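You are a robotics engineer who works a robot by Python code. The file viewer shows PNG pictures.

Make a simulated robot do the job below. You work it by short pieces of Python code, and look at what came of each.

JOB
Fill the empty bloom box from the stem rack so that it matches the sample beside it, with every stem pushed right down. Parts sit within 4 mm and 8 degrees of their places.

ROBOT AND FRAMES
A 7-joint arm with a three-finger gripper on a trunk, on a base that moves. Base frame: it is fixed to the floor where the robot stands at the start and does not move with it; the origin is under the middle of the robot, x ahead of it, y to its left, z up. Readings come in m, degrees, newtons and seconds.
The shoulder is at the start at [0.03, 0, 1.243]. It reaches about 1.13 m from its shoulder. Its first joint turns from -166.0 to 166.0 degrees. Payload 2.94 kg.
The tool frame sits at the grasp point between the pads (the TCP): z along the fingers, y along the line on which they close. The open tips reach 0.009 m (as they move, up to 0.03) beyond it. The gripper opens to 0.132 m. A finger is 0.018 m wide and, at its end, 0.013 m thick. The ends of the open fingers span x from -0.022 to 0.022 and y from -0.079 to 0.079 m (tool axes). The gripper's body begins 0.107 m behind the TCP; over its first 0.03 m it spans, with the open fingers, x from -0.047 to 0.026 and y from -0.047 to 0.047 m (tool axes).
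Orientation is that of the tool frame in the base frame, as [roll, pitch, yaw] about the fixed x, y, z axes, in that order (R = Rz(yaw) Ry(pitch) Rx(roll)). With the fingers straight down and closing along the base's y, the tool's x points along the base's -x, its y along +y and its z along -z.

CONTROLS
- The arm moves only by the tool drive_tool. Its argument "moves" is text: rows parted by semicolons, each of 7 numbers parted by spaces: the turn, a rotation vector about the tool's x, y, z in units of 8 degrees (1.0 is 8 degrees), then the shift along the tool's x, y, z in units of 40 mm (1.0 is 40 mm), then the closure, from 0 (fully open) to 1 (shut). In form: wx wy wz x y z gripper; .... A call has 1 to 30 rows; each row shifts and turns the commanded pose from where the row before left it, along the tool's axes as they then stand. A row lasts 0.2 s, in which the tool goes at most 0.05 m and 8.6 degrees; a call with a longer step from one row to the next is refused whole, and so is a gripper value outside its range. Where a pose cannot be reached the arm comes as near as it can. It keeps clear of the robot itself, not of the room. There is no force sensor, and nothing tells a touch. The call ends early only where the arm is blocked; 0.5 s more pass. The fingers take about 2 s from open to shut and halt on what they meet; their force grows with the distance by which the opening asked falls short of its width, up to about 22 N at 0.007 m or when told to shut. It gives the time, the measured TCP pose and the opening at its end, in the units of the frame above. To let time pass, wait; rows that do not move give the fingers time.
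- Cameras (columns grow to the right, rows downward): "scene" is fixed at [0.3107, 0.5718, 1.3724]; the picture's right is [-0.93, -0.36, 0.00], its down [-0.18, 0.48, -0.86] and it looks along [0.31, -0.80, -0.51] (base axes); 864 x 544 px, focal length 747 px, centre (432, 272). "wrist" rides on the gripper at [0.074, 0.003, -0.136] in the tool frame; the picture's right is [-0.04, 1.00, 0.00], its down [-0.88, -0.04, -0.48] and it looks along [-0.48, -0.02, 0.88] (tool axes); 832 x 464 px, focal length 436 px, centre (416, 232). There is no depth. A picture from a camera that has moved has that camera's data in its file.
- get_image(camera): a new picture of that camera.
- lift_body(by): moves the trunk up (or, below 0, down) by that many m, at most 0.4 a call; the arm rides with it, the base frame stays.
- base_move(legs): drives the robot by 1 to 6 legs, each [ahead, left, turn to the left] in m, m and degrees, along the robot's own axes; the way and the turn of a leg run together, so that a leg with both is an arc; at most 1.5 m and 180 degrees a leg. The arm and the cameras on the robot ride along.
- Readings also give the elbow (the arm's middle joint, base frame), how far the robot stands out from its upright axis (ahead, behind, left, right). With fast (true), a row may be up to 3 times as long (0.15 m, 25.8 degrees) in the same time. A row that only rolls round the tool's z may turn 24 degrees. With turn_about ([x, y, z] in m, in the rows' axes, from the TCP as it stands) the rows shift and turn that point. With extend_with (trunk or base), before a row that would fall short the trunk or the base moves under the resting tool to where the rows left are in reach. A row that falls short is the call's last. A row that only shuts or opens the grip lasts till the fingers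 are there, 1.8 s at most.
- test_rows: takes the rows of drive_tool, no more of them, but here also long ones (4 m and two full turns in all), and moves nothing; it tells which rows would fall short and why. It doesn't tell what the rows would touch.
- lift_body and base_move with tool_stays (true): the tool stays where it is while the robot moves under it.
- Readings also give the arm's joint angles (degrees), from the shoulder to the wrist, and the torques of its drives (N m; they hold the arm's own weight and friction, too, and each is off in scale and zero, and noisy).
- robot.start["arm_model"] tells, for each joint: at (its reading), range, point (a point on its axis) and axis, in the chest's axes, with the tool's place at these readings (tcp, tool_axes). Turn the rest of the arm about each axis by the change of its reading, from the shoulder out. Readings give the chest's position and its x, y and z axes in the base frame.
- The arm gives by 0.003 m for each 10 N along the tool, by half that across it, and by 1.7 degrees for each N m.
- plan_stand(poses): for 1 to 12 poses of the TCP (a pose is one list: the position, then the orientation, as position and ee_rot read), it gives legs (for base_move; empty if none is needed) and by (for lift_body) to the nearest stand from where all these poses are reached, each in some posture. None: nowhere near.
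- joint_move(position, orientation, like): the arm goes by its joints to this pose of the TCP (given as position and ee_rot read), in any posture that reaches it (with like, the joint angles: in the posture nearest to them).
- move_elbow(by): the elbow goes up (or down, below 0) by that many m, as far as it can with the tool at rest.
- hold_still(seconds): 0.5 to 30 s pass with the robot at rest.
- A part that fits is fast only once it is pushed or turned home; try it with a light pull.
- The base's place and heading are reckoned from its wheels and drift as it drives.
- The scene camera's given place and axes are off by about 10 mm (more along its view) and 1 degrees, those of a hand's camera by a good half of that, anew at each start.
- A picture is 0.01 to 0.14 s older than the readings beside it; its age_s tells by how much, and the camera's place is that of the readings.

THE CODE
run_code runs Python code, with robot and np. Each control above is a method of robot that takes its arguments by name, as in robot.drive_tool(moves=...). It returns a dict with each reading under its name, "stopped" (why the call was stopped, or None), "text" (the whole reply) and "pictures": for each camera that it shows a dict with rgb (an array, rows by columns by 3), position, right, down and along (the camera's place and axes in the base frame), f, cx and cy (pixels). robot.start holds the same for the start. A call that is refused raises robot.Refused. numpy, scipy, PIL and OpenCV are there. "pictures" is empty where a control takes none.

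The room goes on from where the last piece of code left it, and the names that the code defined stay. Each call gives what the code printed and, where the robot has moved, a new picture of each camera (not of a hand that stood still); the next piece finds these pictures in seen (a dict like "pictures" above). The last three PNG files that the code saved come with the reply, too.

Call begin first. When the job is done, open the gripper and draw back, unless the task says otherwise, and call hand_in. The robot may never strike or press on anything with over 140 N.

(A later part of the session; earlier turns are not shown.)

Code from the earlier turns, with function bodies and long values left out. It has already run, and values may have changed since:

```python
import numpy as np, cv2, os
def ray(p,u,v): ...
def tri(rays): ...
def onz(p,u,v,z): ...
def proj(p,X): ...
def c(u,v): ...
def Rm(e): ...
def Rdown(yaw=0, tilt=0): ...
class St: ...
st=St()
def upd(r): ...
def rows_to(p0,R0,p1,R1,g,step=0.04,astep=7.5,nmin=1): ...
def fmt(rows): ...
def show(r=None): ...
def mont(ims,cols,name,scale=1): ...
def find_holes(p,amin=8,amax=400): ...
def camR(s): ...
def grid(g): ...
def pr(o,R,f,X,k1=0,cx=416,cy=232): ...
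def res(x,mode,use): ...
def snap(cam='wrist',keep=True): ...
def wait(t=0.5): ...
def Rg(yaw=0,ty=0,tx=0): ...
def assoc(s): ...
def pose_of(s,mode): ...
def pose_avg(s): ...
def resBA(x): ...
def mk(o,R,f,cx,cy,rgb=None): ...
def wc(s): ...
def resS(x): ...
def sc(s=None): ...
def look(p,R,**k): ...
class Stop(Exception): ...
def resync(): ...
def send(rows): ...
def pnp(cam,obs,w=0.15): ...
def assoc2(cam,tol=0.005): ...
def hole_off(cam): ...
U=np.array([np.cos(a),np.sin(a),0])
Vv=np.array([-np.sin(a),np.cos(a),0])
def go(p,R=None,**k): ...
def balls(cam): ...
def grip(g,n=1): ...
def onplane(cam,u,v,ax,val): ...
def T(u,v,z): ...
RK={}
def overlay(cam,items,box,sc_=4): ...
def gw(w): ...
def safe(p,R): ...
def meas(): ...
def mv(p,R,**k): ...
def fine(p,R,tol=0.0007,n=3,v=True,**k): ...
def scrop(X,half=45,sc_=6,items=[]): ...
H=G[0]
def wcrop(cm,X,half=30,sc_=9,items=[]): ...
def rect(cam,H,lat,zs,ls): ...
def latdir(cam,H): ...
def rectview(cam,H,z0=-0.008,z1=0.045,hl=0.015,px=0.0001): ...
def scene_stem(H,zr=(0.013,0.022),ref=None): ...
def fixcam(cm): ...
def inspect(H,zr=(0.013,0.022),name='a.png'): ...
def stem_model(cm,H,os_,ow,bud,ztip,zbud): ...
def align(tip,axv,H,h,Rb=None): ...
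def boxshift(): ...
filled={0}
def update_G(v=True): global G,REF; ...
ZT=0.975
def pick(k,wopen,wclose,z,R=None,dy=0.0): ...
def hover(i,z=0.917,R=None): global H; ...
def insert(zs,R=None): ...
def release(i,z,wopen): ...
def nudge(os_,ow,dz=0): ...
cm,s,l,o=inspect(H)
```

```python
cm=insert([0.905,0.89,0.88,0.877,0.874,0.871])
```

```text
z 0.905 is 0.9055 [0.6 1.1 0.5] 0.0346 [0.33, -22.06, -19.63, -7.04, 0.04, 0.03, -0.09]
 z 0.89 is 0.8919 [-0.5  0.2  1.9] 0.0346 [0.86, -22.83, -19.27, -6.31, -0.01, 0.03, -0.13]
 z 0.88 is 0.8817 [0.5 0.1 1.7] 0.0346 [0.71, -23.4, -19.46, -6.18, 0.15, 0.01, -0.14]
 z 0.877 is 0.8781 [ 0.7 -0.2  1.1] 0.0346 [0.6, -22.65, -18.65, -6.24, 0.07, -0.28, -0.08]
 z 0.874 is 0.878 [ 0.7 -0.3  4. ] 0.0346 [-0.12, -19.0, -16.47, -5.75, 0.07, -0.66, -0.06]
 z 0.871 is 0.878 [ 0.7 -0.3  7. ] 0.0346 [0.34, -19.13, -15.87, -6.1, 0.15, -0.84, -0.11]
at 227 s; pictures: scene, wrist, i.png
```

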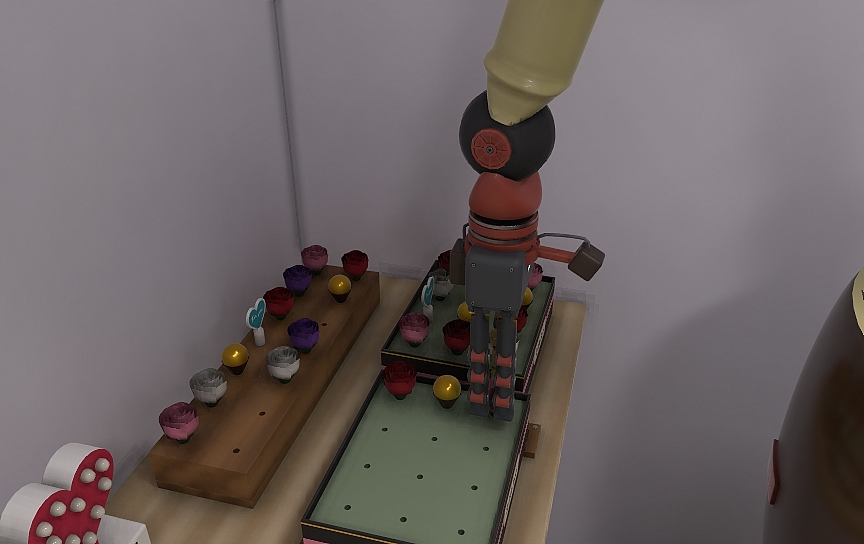

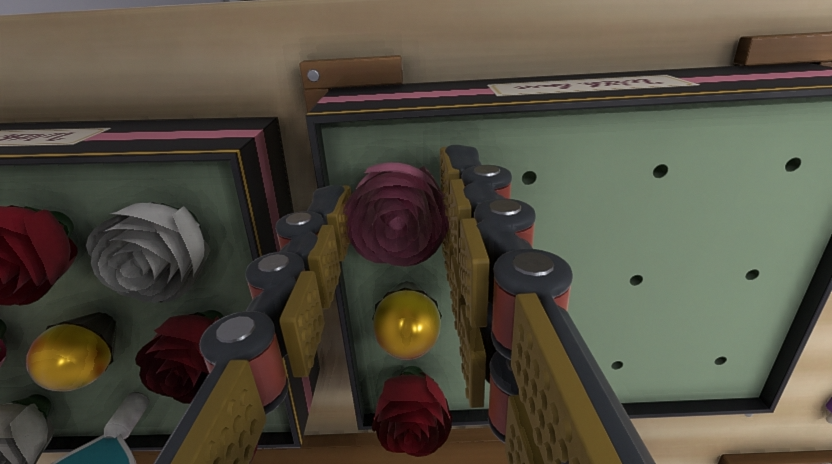

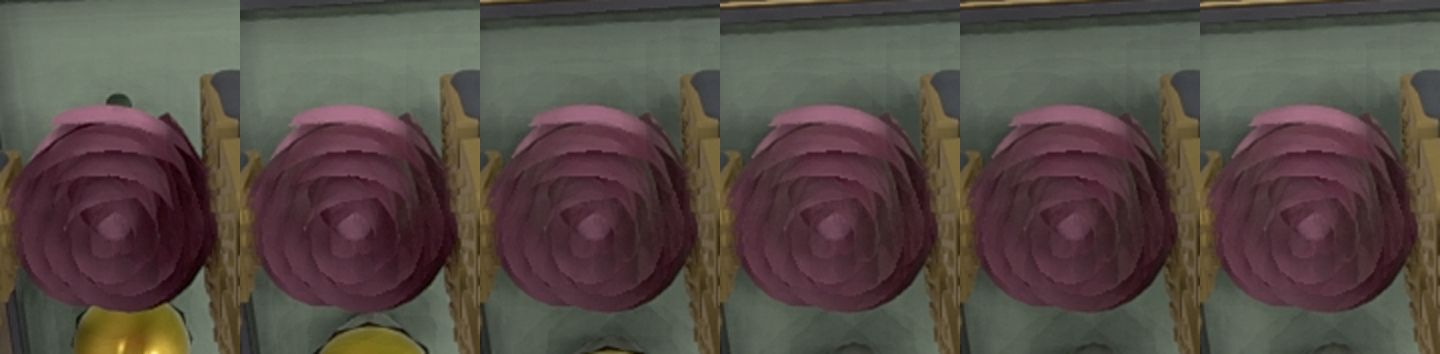

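```python
release(2,0.877,0.042)
pick('f2',0.045,0.026,0.878)
cm,s,l,o=hover(3,0.921)
```

```text
open 0.0426
box 9 shift [ 0.4 -0.9  0. ] deg 0.02 res 0.11
grasp err [0.5 1.1 1.2]
width 0.0348 [0.65, -35.01, -24.57, -10.22, 0.08, 0.01, -0.12]
tcp-H (vision-fixed) [ 1.   1.6 90.4] scene lat [0.9  0.44 0.  ] 0.91 [0.9 0.9 0.9 0.9 0.9 0.9 0.9 0.9 0.9 1. ] w 0.0348
at 253 s; pictures: scene, wrist, p.png, a.png
```

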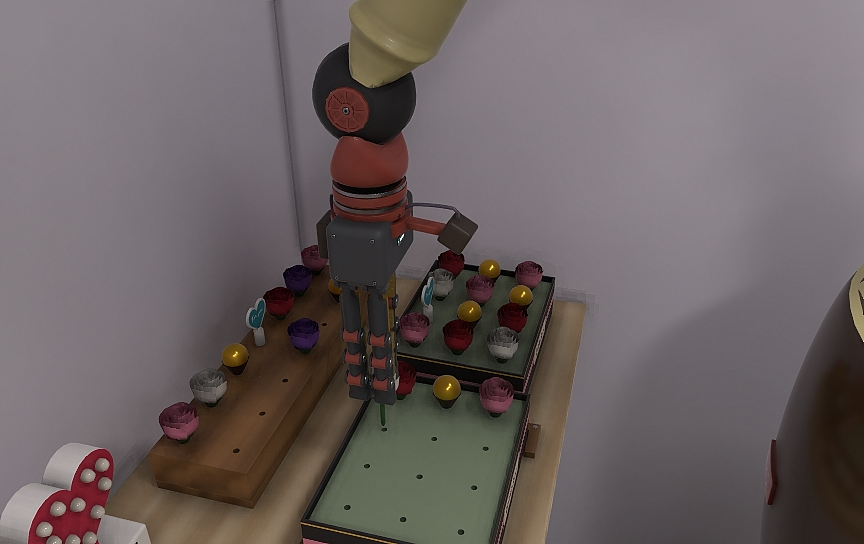

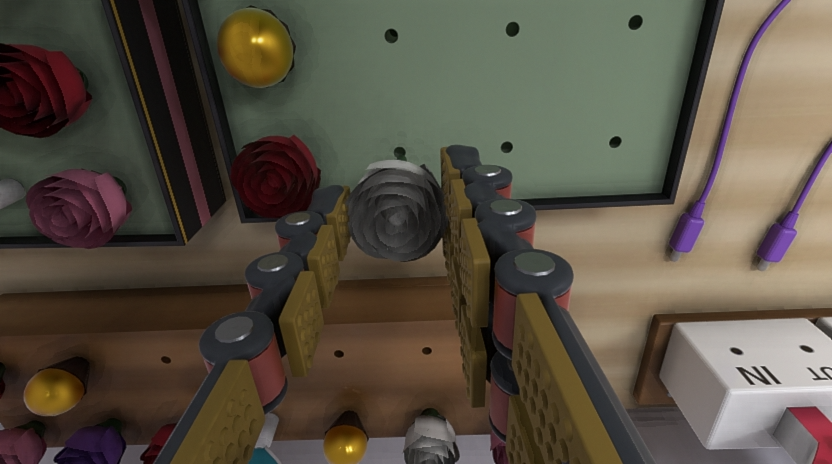

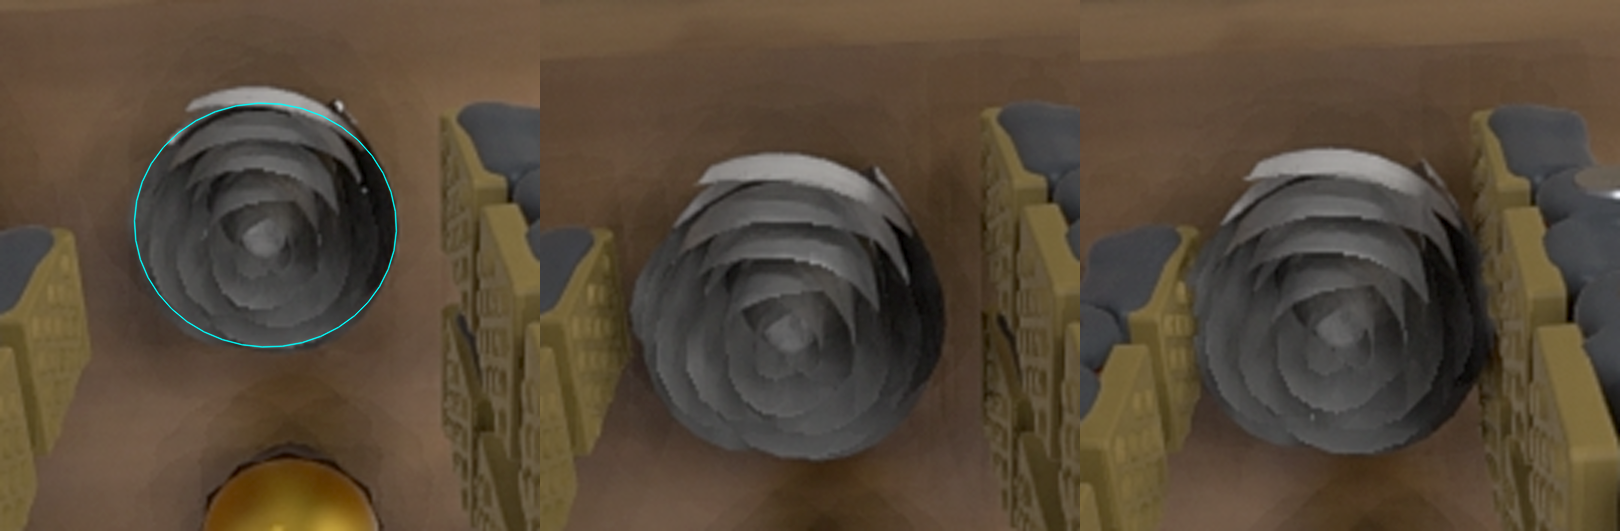

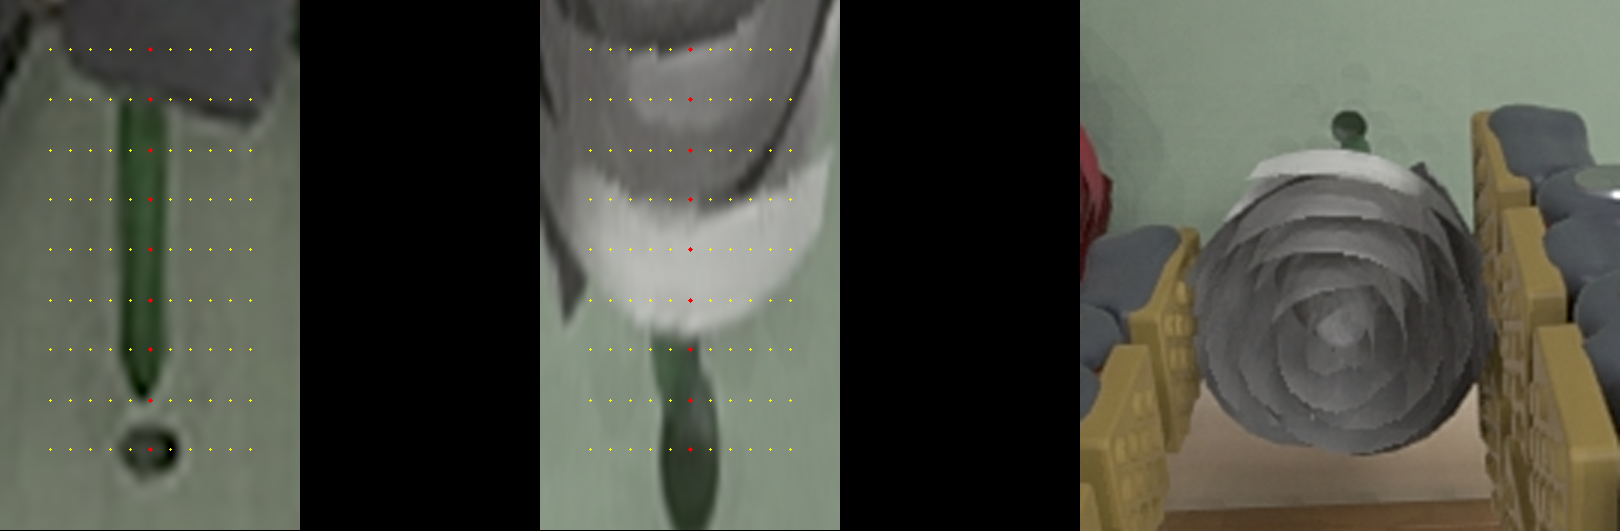

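```python
nudge(0.8,1.4)
cm,s,l,o=inspect(H)
```

```text
nudge [-0.2 -1.4]
tcp-H (vision-fixed) [-0.1 -0.1 90.3] scene lat [0.9  0.44 0.  ] -0.84 [-0.8 -0.8 -0.9 -0.9 -0.9 -0.9 -0.8 -0.8 -0.8 -0.7] w 0.0348
at 254 s; pictures: scene, wrist, a.png
```

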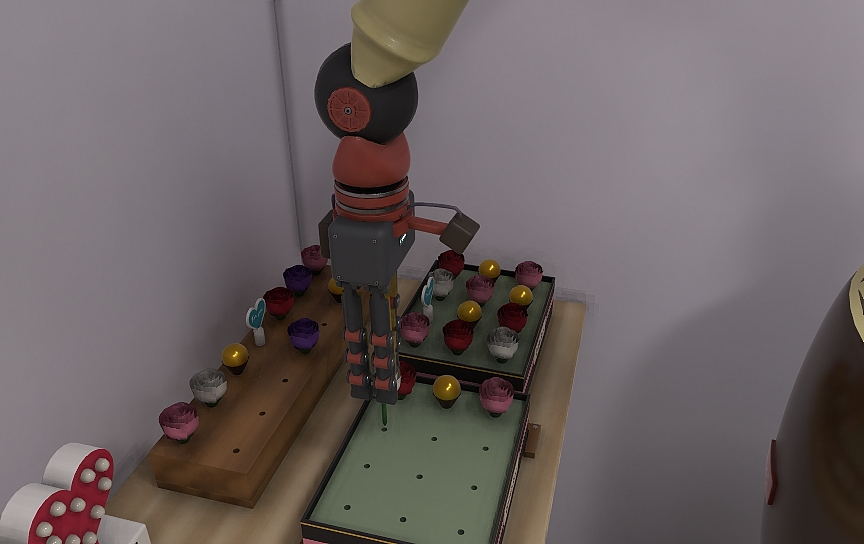

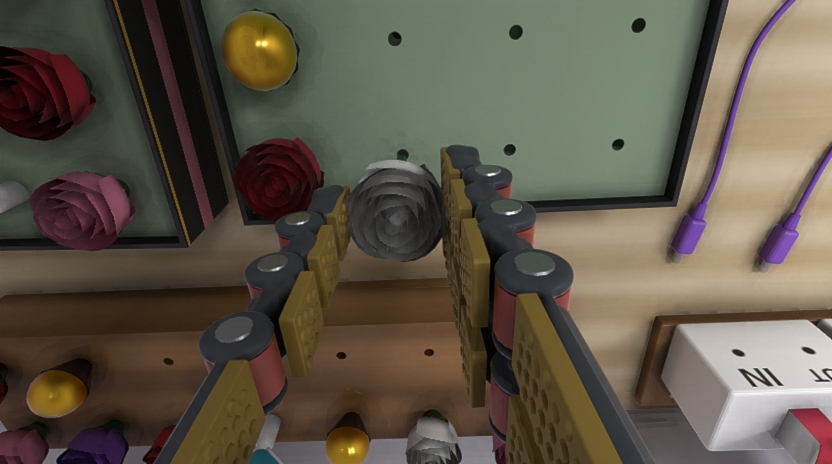

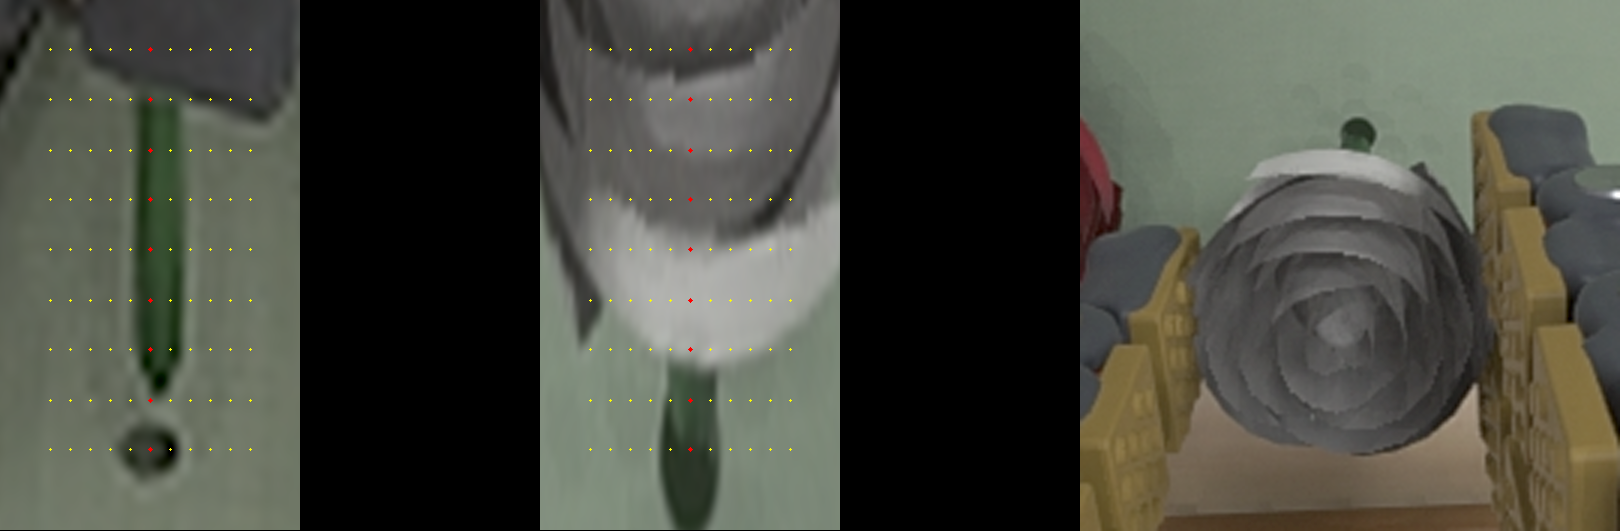

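```python
st.wp=st.wp+0.0006*U
cm=insert([0.909,0.894,0.884,0.880,0.877,0.875])
```

```text
z 0.909 is 0.9105 [1.  1.5 1.5] 0.0348 [0.31, -28.03, -22.28, -9.0, 0.07, -0.04, -0.22]
 z 0.894 is 0.8956 [0.3 1.9 1.6] 0.0348 [0.45, -27.9, -21.72, -8.69, 0.04, -0.08, -0.05]
 z 0.884 is 0.8855 [1.2 1.8 1.5] 0.0348 [0.08, -28.97, -22.61, -9.1, 0.03, -0.36, -0.05]
 z 0.88 is 0.8822 [0.8 0.5 2.2] 0.0348 [0.89, -28.41, -20.91, -8.14, 0.02, 0.03, -0.04]
 z 0.877 is 0.8818 [0.9 0.8 4.8] 0.0348 [-0.08, -25.02, -19.8, -8.15, 0.22, -0.52, -0.09]
 z 0.875 is 0.8818 [0.8 0.8 6.8] 0.0348 [0.04, -22.6, -17.06, -6.82, 0.22, -0.57, -0.14]
at 262 s; pictures: scene, wrist, i.png
```

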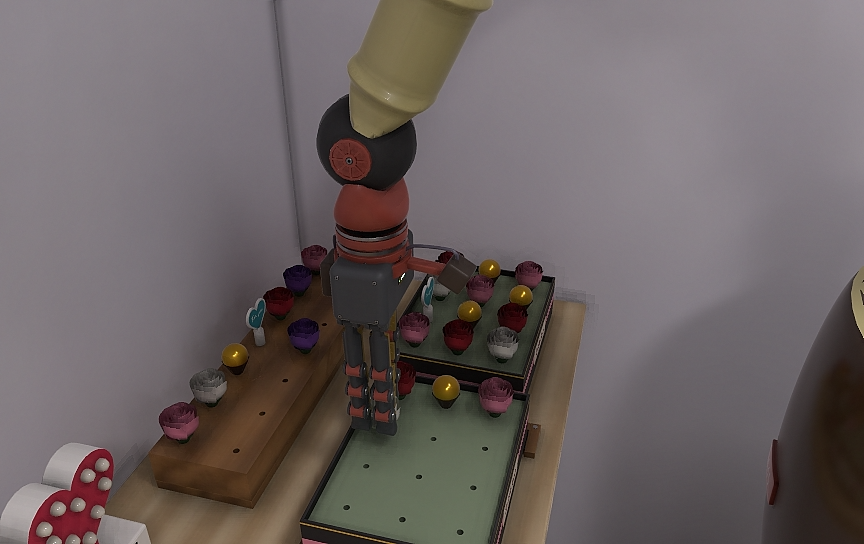

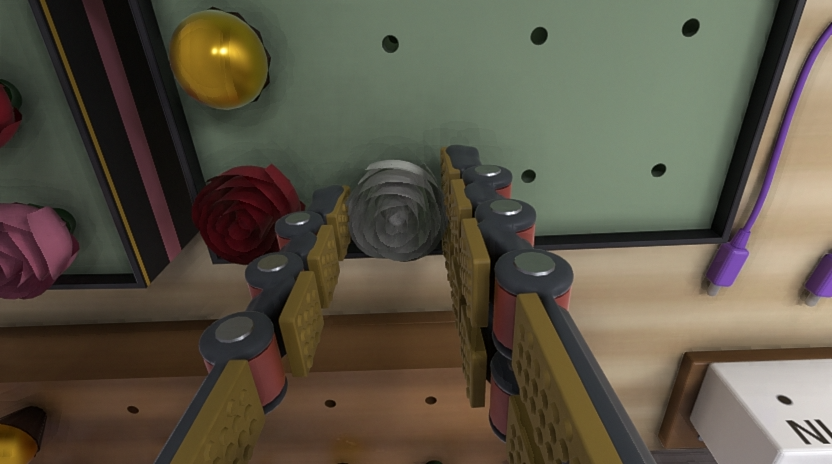

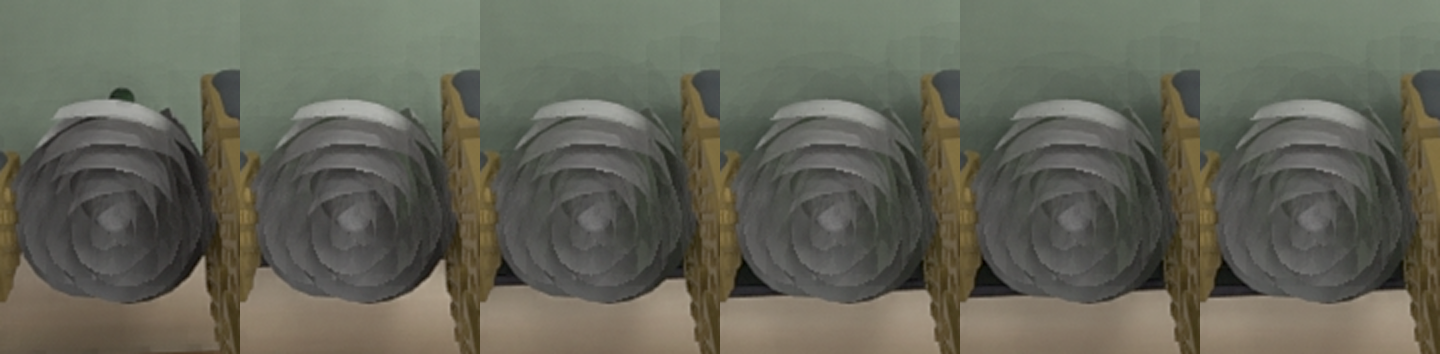

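```python
release(3,0.880,0.0405)
pick('b0',0.045,0.026,0.877)
cm,s,l,o=hover(4,0.920)
```

```text
open 0.0409
box 8 shift [ 0.9 -0.4  0. ] deg 0.05 res 0.15
grasp err [ 0.1 -0.5 -0.4]
width 0.0349 [0.72, -38.01, -25.69, -12.24, 0.14, -0.13, -0.09]
tcp-H (vision-fixed) [-1.   0.6 86.7] scene lat [0.93 0.36 0.  ] -0.3 [-0.3 -0.3 -0.3 -0.3 -0.3 -0.3 -0.3 -0.3 -0.3 -0.3] w 0.0349
at 287 s; pictures: scene, wrist, p.png, a.png
```

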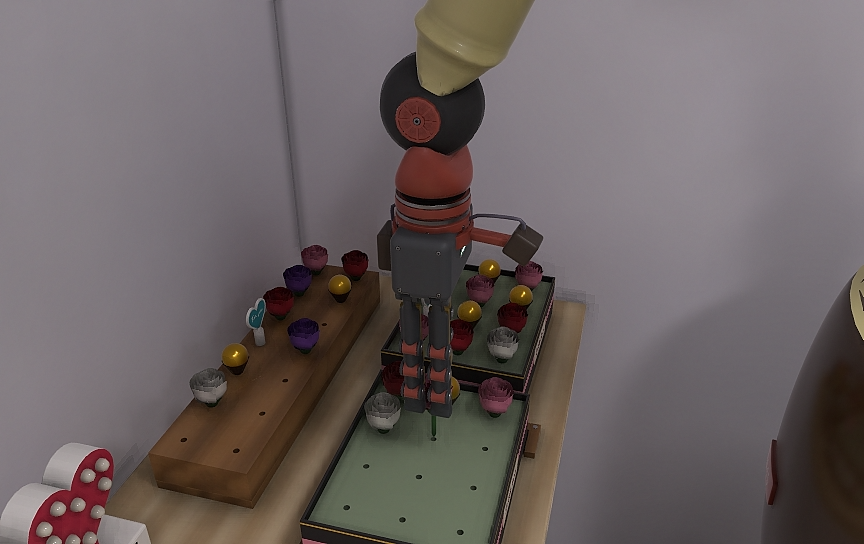

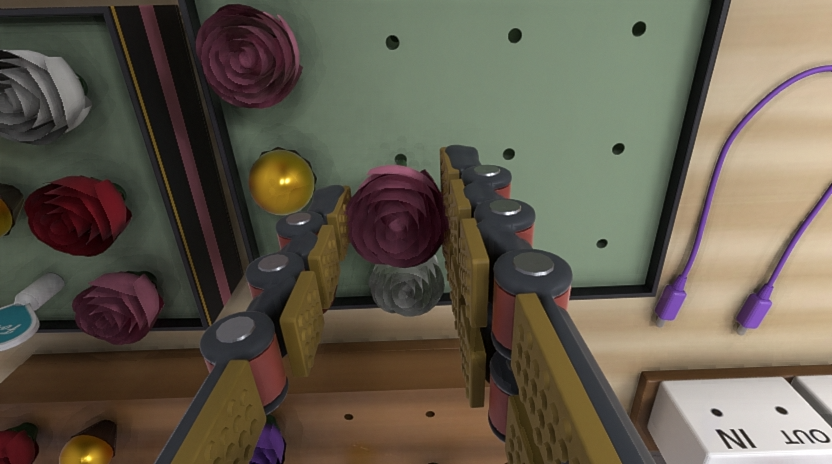

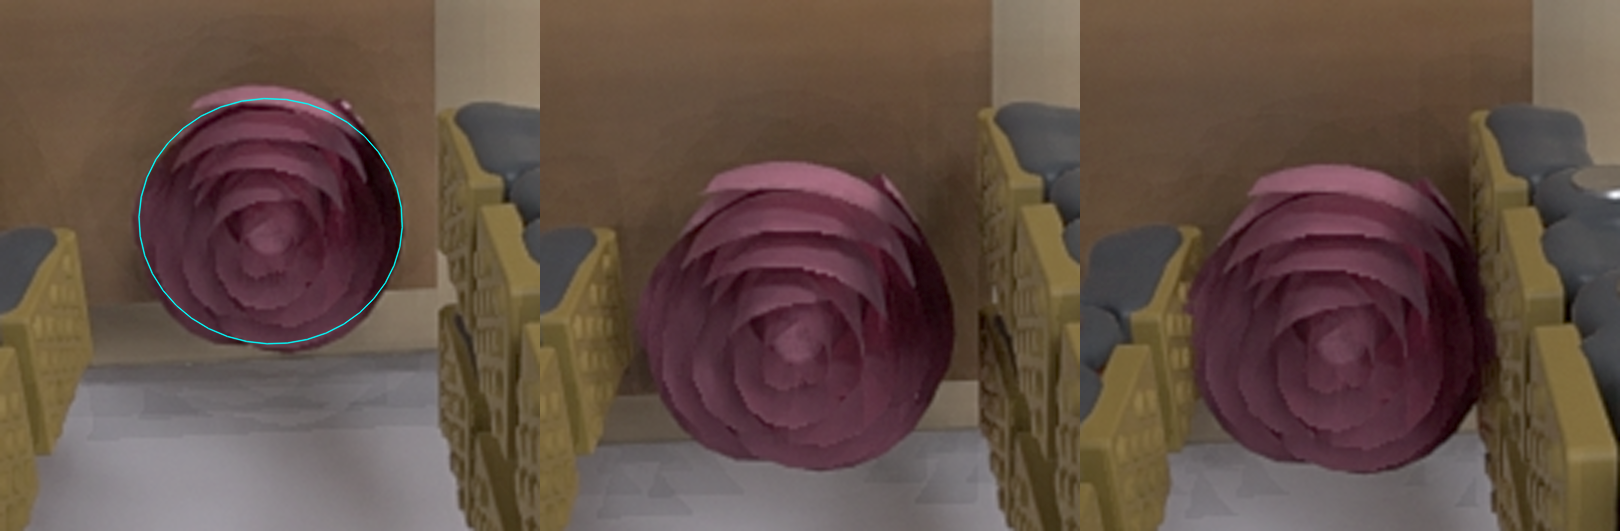

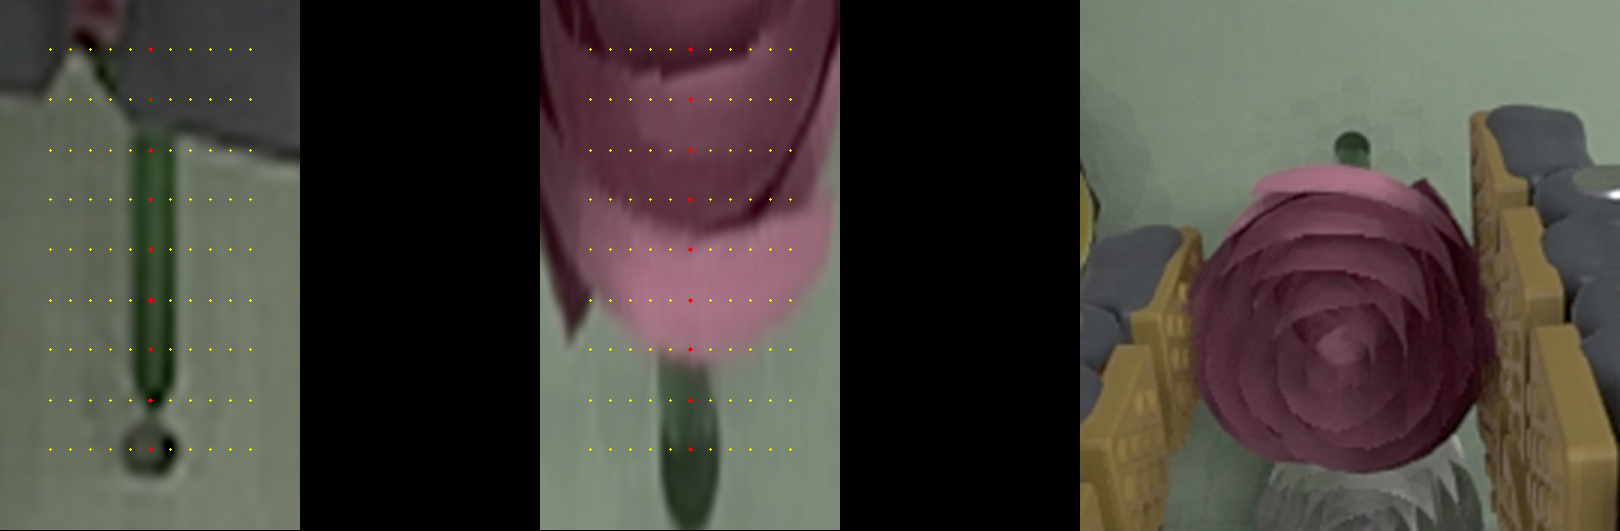

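```python
def seat(i,tiph,wopen,shift=(0,0),over=0.006):
    # tiph: tip height over the hole in the last inspection
    zs=cm['t'][2]-tiph-0.035; st.wp=st.wp+shift[0]/1000*U+shift[1]/1000*Vv
    st.bp[2]-=0.6*(cm['t'][2]-st.wp[2])
    c2=insert([zs+0.027,zs+0.012,zs+0.003,zs-0.001,zs-0.004,zs-over-0.0005])
    print('expected seat',round(zs,4),'reached',c2['t'][2].round(4))
    if c2['t'][2]>zs+0.0018: raise Stop('not down')
    release(i,c2['t'][2]-0.0015,wopen)
seat(4,0.004,0.0415,(0.5,-0.5))
pick('f5',0.042,0.020,0.875)
cm,s,l,o=hover(5,0.918)
```

```text
z 0.906 is 0.9071 [-1.5 -0.   1.2] 0.0349 [1.41, -24.71, -20.49, -7.6, 0.12, -0.15, -0.14]
 z 0.891 is 0.8919 [-0.6 -0.2  0.9] 0.0349 [0.72, -24.73, -21.61, -7.6, 0.03, -0.02, -0.14]
 z 0.882 is 0.8832 [-1.6  0.   1.3] 0.0349 [0.77, -25.31, -19.64, -6.23, 0.1, 0.15, -0.17]
 z 0.878 is 0.8789 [-0.3  0.6  0.9] 0.0349 [0.52, -24.68, -19.73, -6.7, 0.11, -0.35, -0.1]
 z 0.875 is 0.8797 [-0.4  0.   4.7] 0.0349 [1.22, -22.21, -18.35, -7.69, -0.02, -0.99, -0.12]
 z 0.8725 is 0.8797 [-0.3 -0.   7.2] 0.0349 [1.39, -20.1, -16.33, -7.52, -0.07, -1.32, -0.12]
expected seat 0.879 reached 0.8797
open 0.0414
box 7 shift [ 0.9 -0.2  0. ] deg 0.04 res 0.11
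grasp err [0.5 0.1 0.1]
width 0.0276 [0.49, -37.14, -25.6, -11.72, 0.06, -0.02, -0.06]
tcp-H (vision-fixed) [ 0.9  1.4 86.3] scene lat [0.96 0.27 0.  ] 1.68 [1.5 1.9 1.8 1.6 1.7 1.7 2.  1.9 1.6 1.5] w 0.0276
at 326 s; pictures: scene, wrist, i.png, p.png, a.png
```

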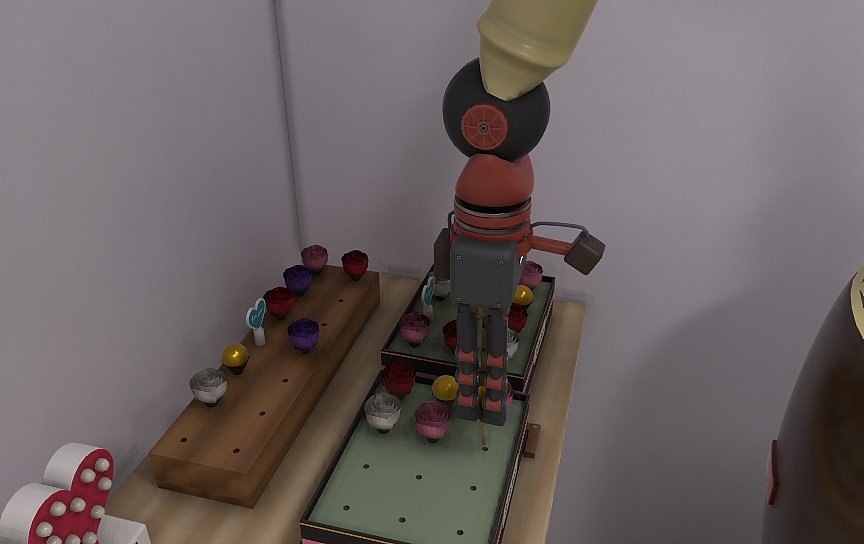

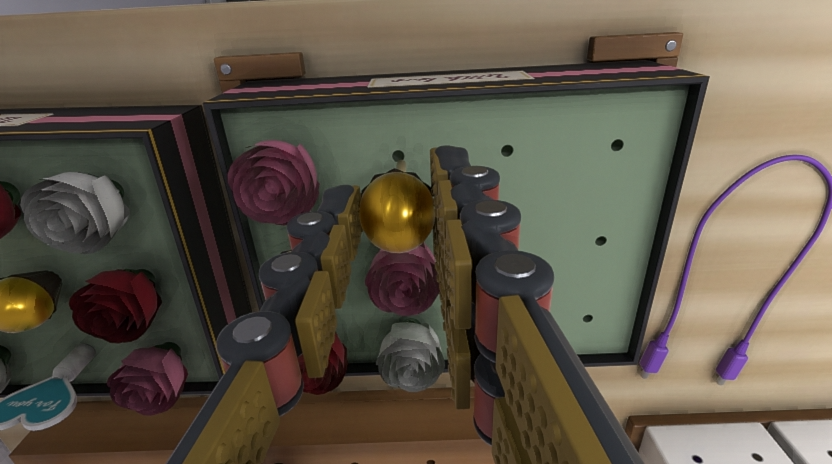

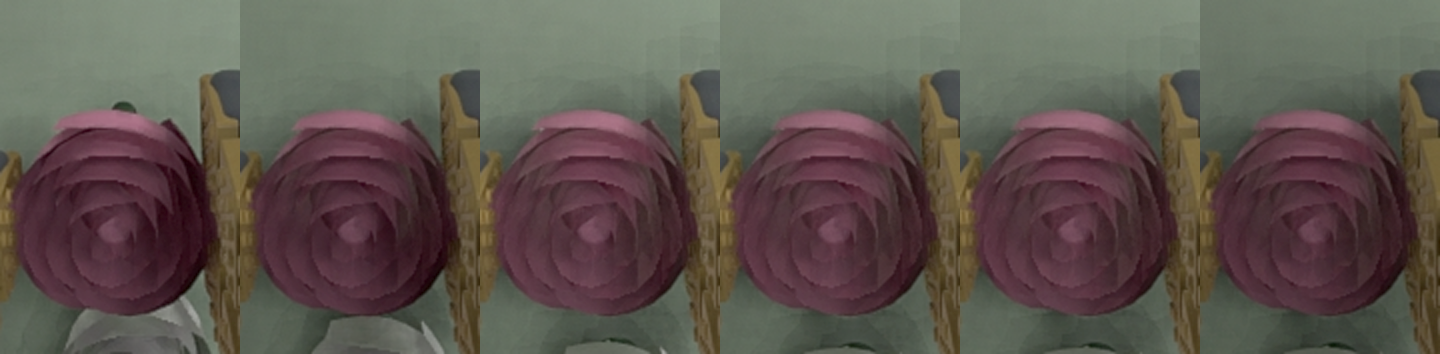

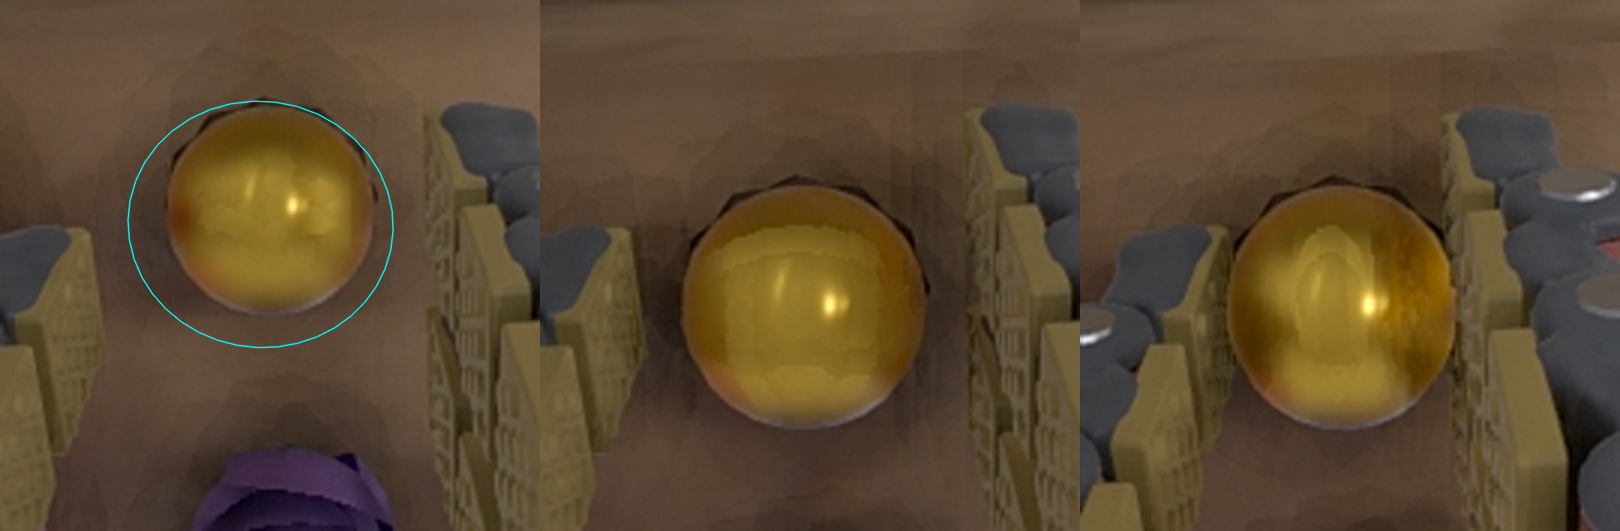

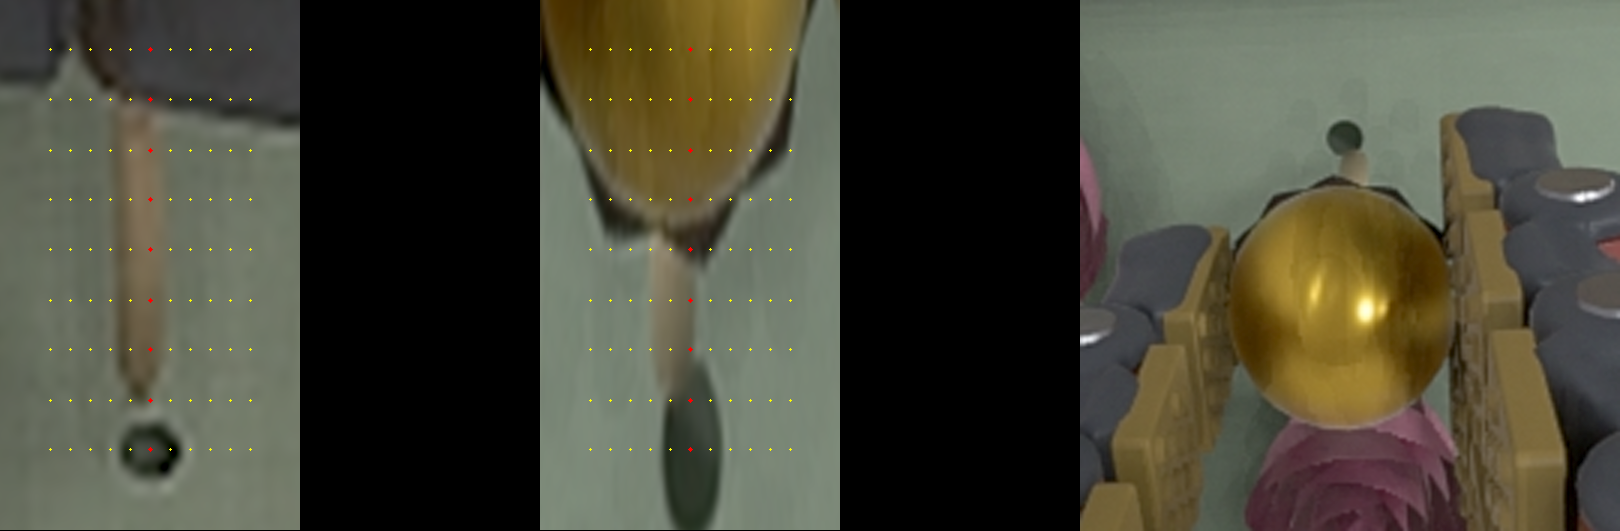

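```python
nudge(0.9,1.8)
cm,s,l,o=inspect(H)
```

```text
nudge [-0.4 -1.8]
tcp-H (vision-fixed) [ 0.8 -0.2 86.7] scene lat [0.96 0.27 0.  ] 1.13 [ 1.1  1.3  1.2  1.1  1.   1.2  1.3 -9.1 -9.1  0.6] w 0.0276
at 327 s; pictures: scene, wrist, a.png
```

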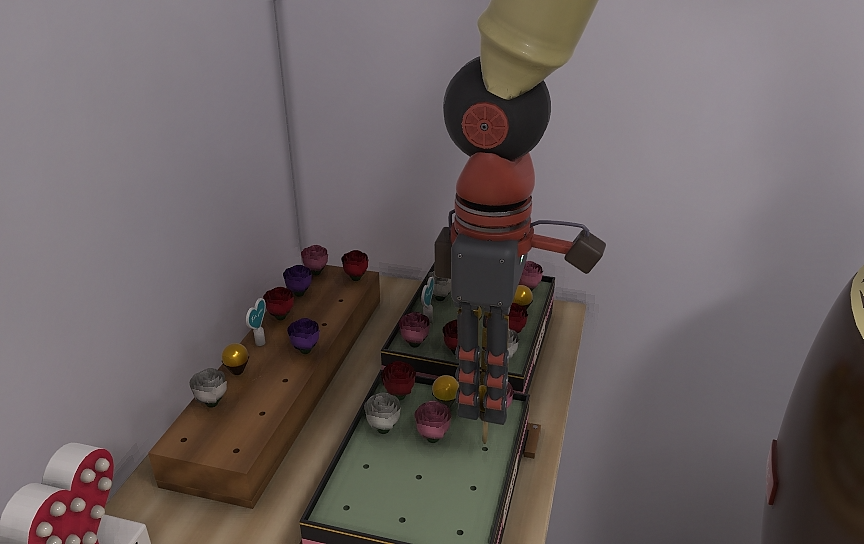

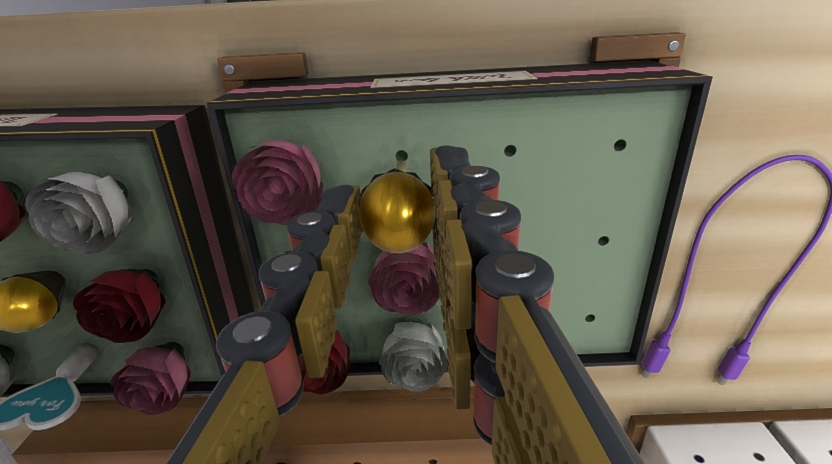

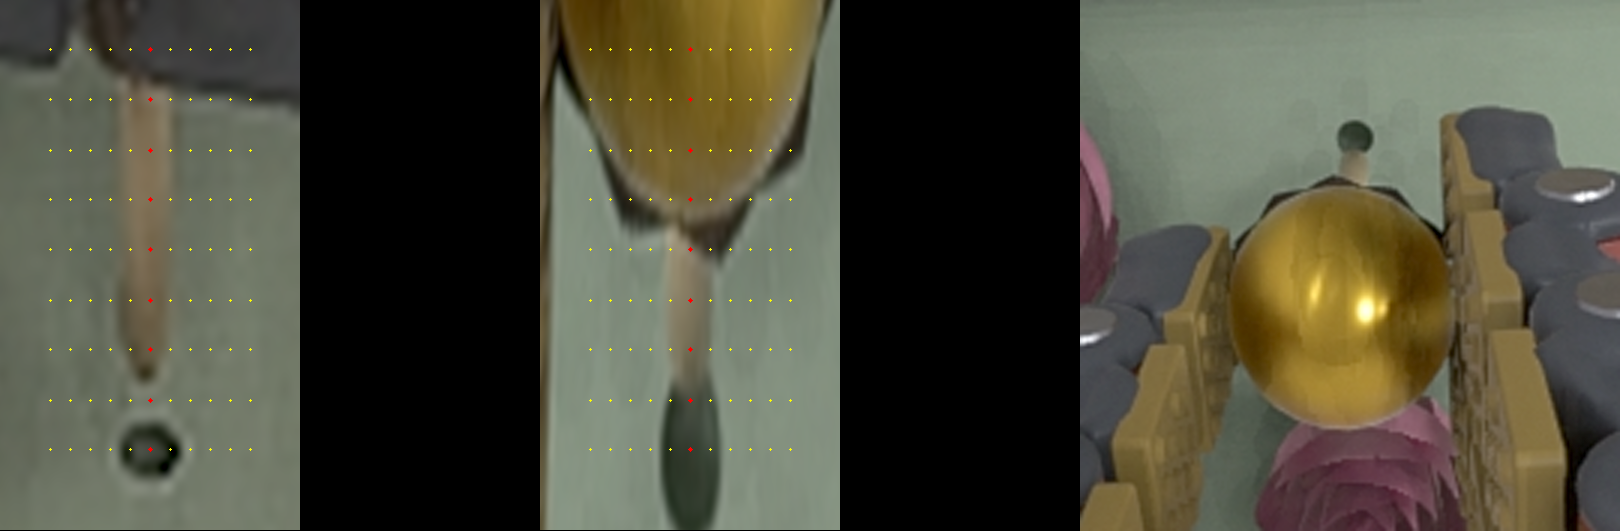

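```python
seat(5,0.0058,0.037,(-0.2,0),over=0.0052)
ZT=0.99
for k in range(7):
    RK['f%d'%k]=T(0.7087,0.052-k*0.0581,0.830);RK['b%d'%k]=T(0.7688,0.052-k*0.0581,0.830)
pick('b6',0.045,0.026,0.877)
cm,s,l,o=hover(9,0.921)
```

```text
z 0.9041 is 0.9039 [ 1.1  1.2 -0.2] 0.0276 [0.53, -22.0, -19.7, -6.84, 0.08, -0.05, -0.09]
 z 0.8891 is 0.8886 [ 1.3  1.  -0.5] 0.027 [0.57, -22.22, -19.57, -6.19, 0.14, -0.01, -0.13]
 z 0.8801 is 0.8788 [ 1.9  1.3 -1.3] 0.027 [0.93, -23.28, -19.81, -5.79, -0.01, -0.15, -0.1]
 z 0.8761 is 0.877 [1.4 0.9 0.9] 0.027 [0.48, -22.49, -19.15, -6.06, 0.21, -0.25, -0.15]
 z 0.8731 is 0.876 [1.6 1.3 2.8] 0.027 [0.44, -19.79, -16.9, -6.09, 0.21, -0.58, -0.13]
 z 0.8714 is 0.8746 [2.2 1.2 3.2] 0.027 [0.76, -19.68, -16.96, -6.57, 0.11, -0.87, -0.2]
expected seat 0.8771 reached 0.8746
open 0.0367
box 6 shift [ 0.9 -0.3  0. ] deg 0.03 res 0.07
grasp err [ 0.1  0.9 -1. ]
width 0.0348 [0.42, -41.16, -26.65, -12.44, 0.11, -0.08, -0.09]
tcp-H (vision-fixed) [ 1.9  2.2 89.7] scene lat [0.86 0.51 0.  ] 2.31 [2.1 2.2 2.3 2.2 2.3 2.4 2.3 2.3 2.3 2.2] w 0.0348
at 364 s; pictures: scene, wrist, i.png, p.png, a.png
```

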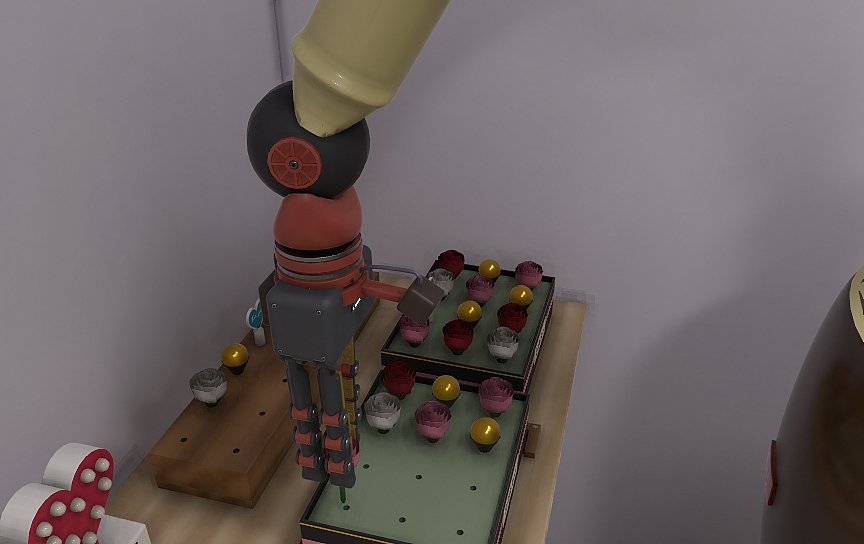

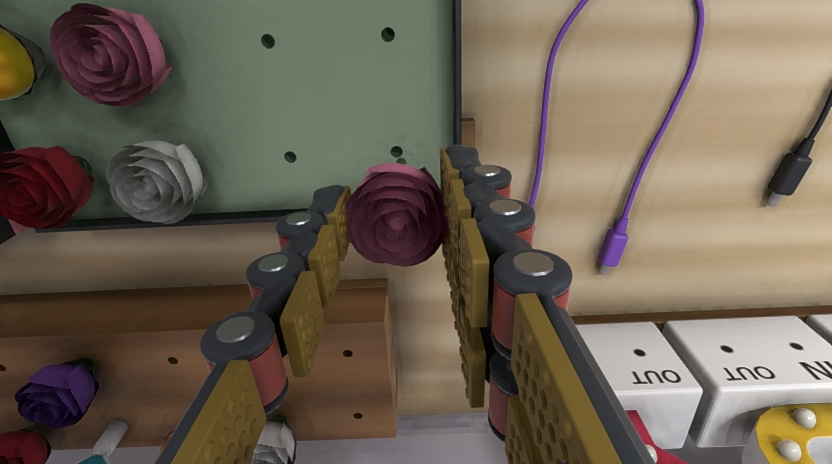

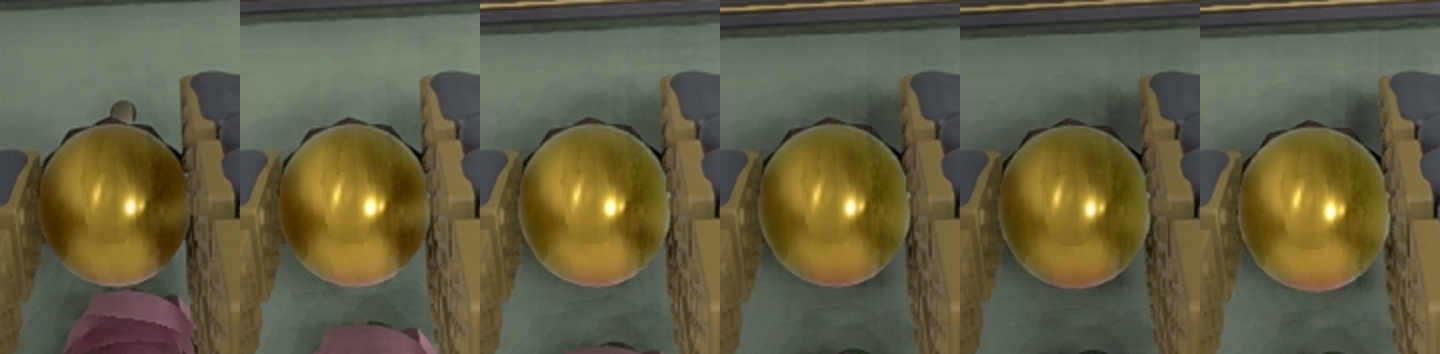

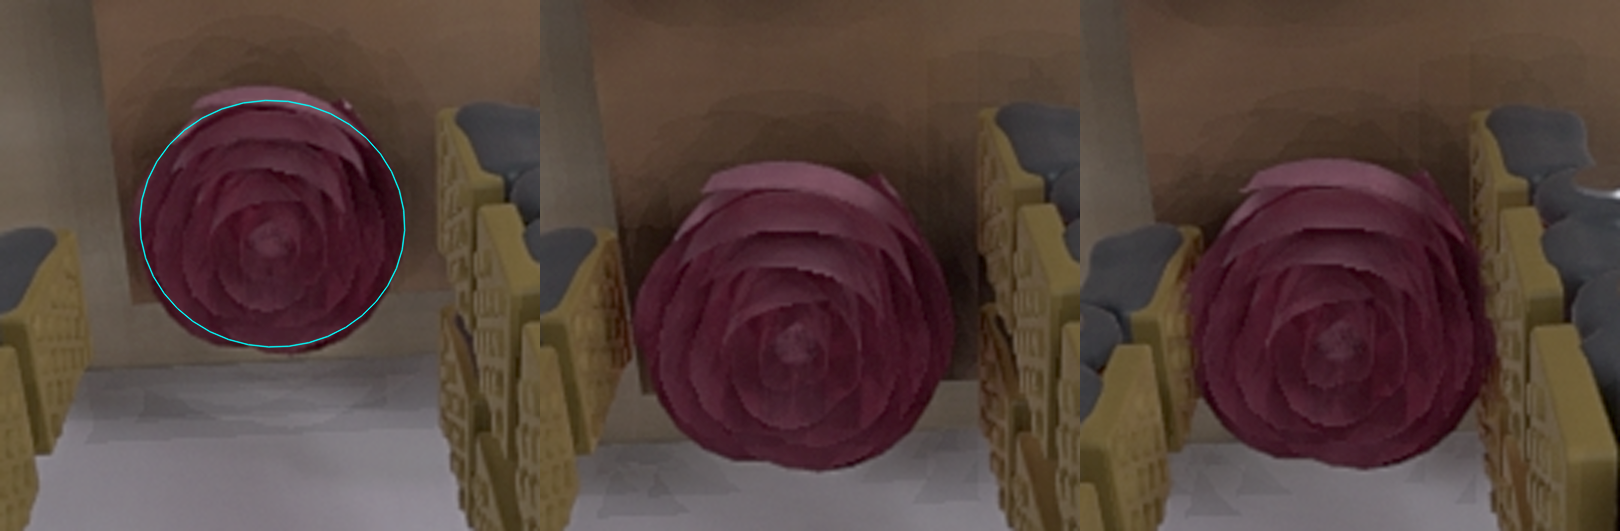

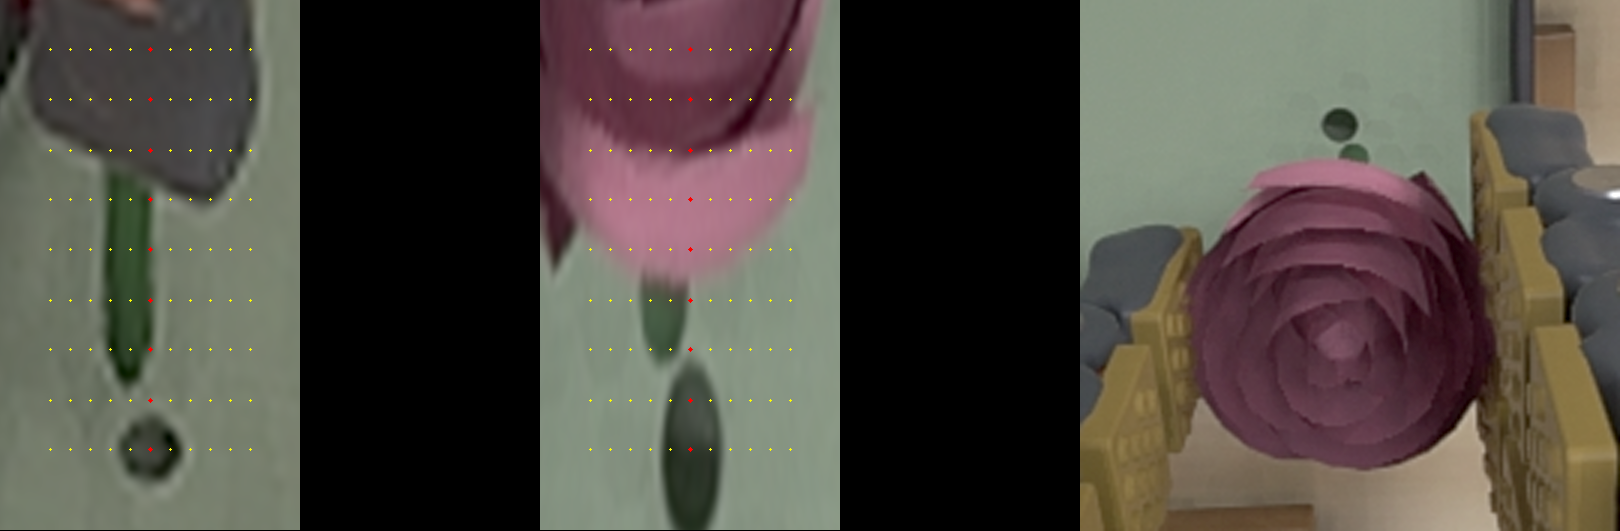

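```python
nudge(2.2,2.8)
cm,s,l,o=inspect(H)
```

```text
nudge [-0.9 -2.7]
tcp-H (vision-fixed) [ 1.9 -0.1 89.3] scene lat [0.86 0.51 0.  ] 1.04 [1.1 1.  1.  1.  1.  1.  1.1 1.1 1.2 1.2] w 0.0348
at 365 s; pictures: scene, wrist, a.png
```

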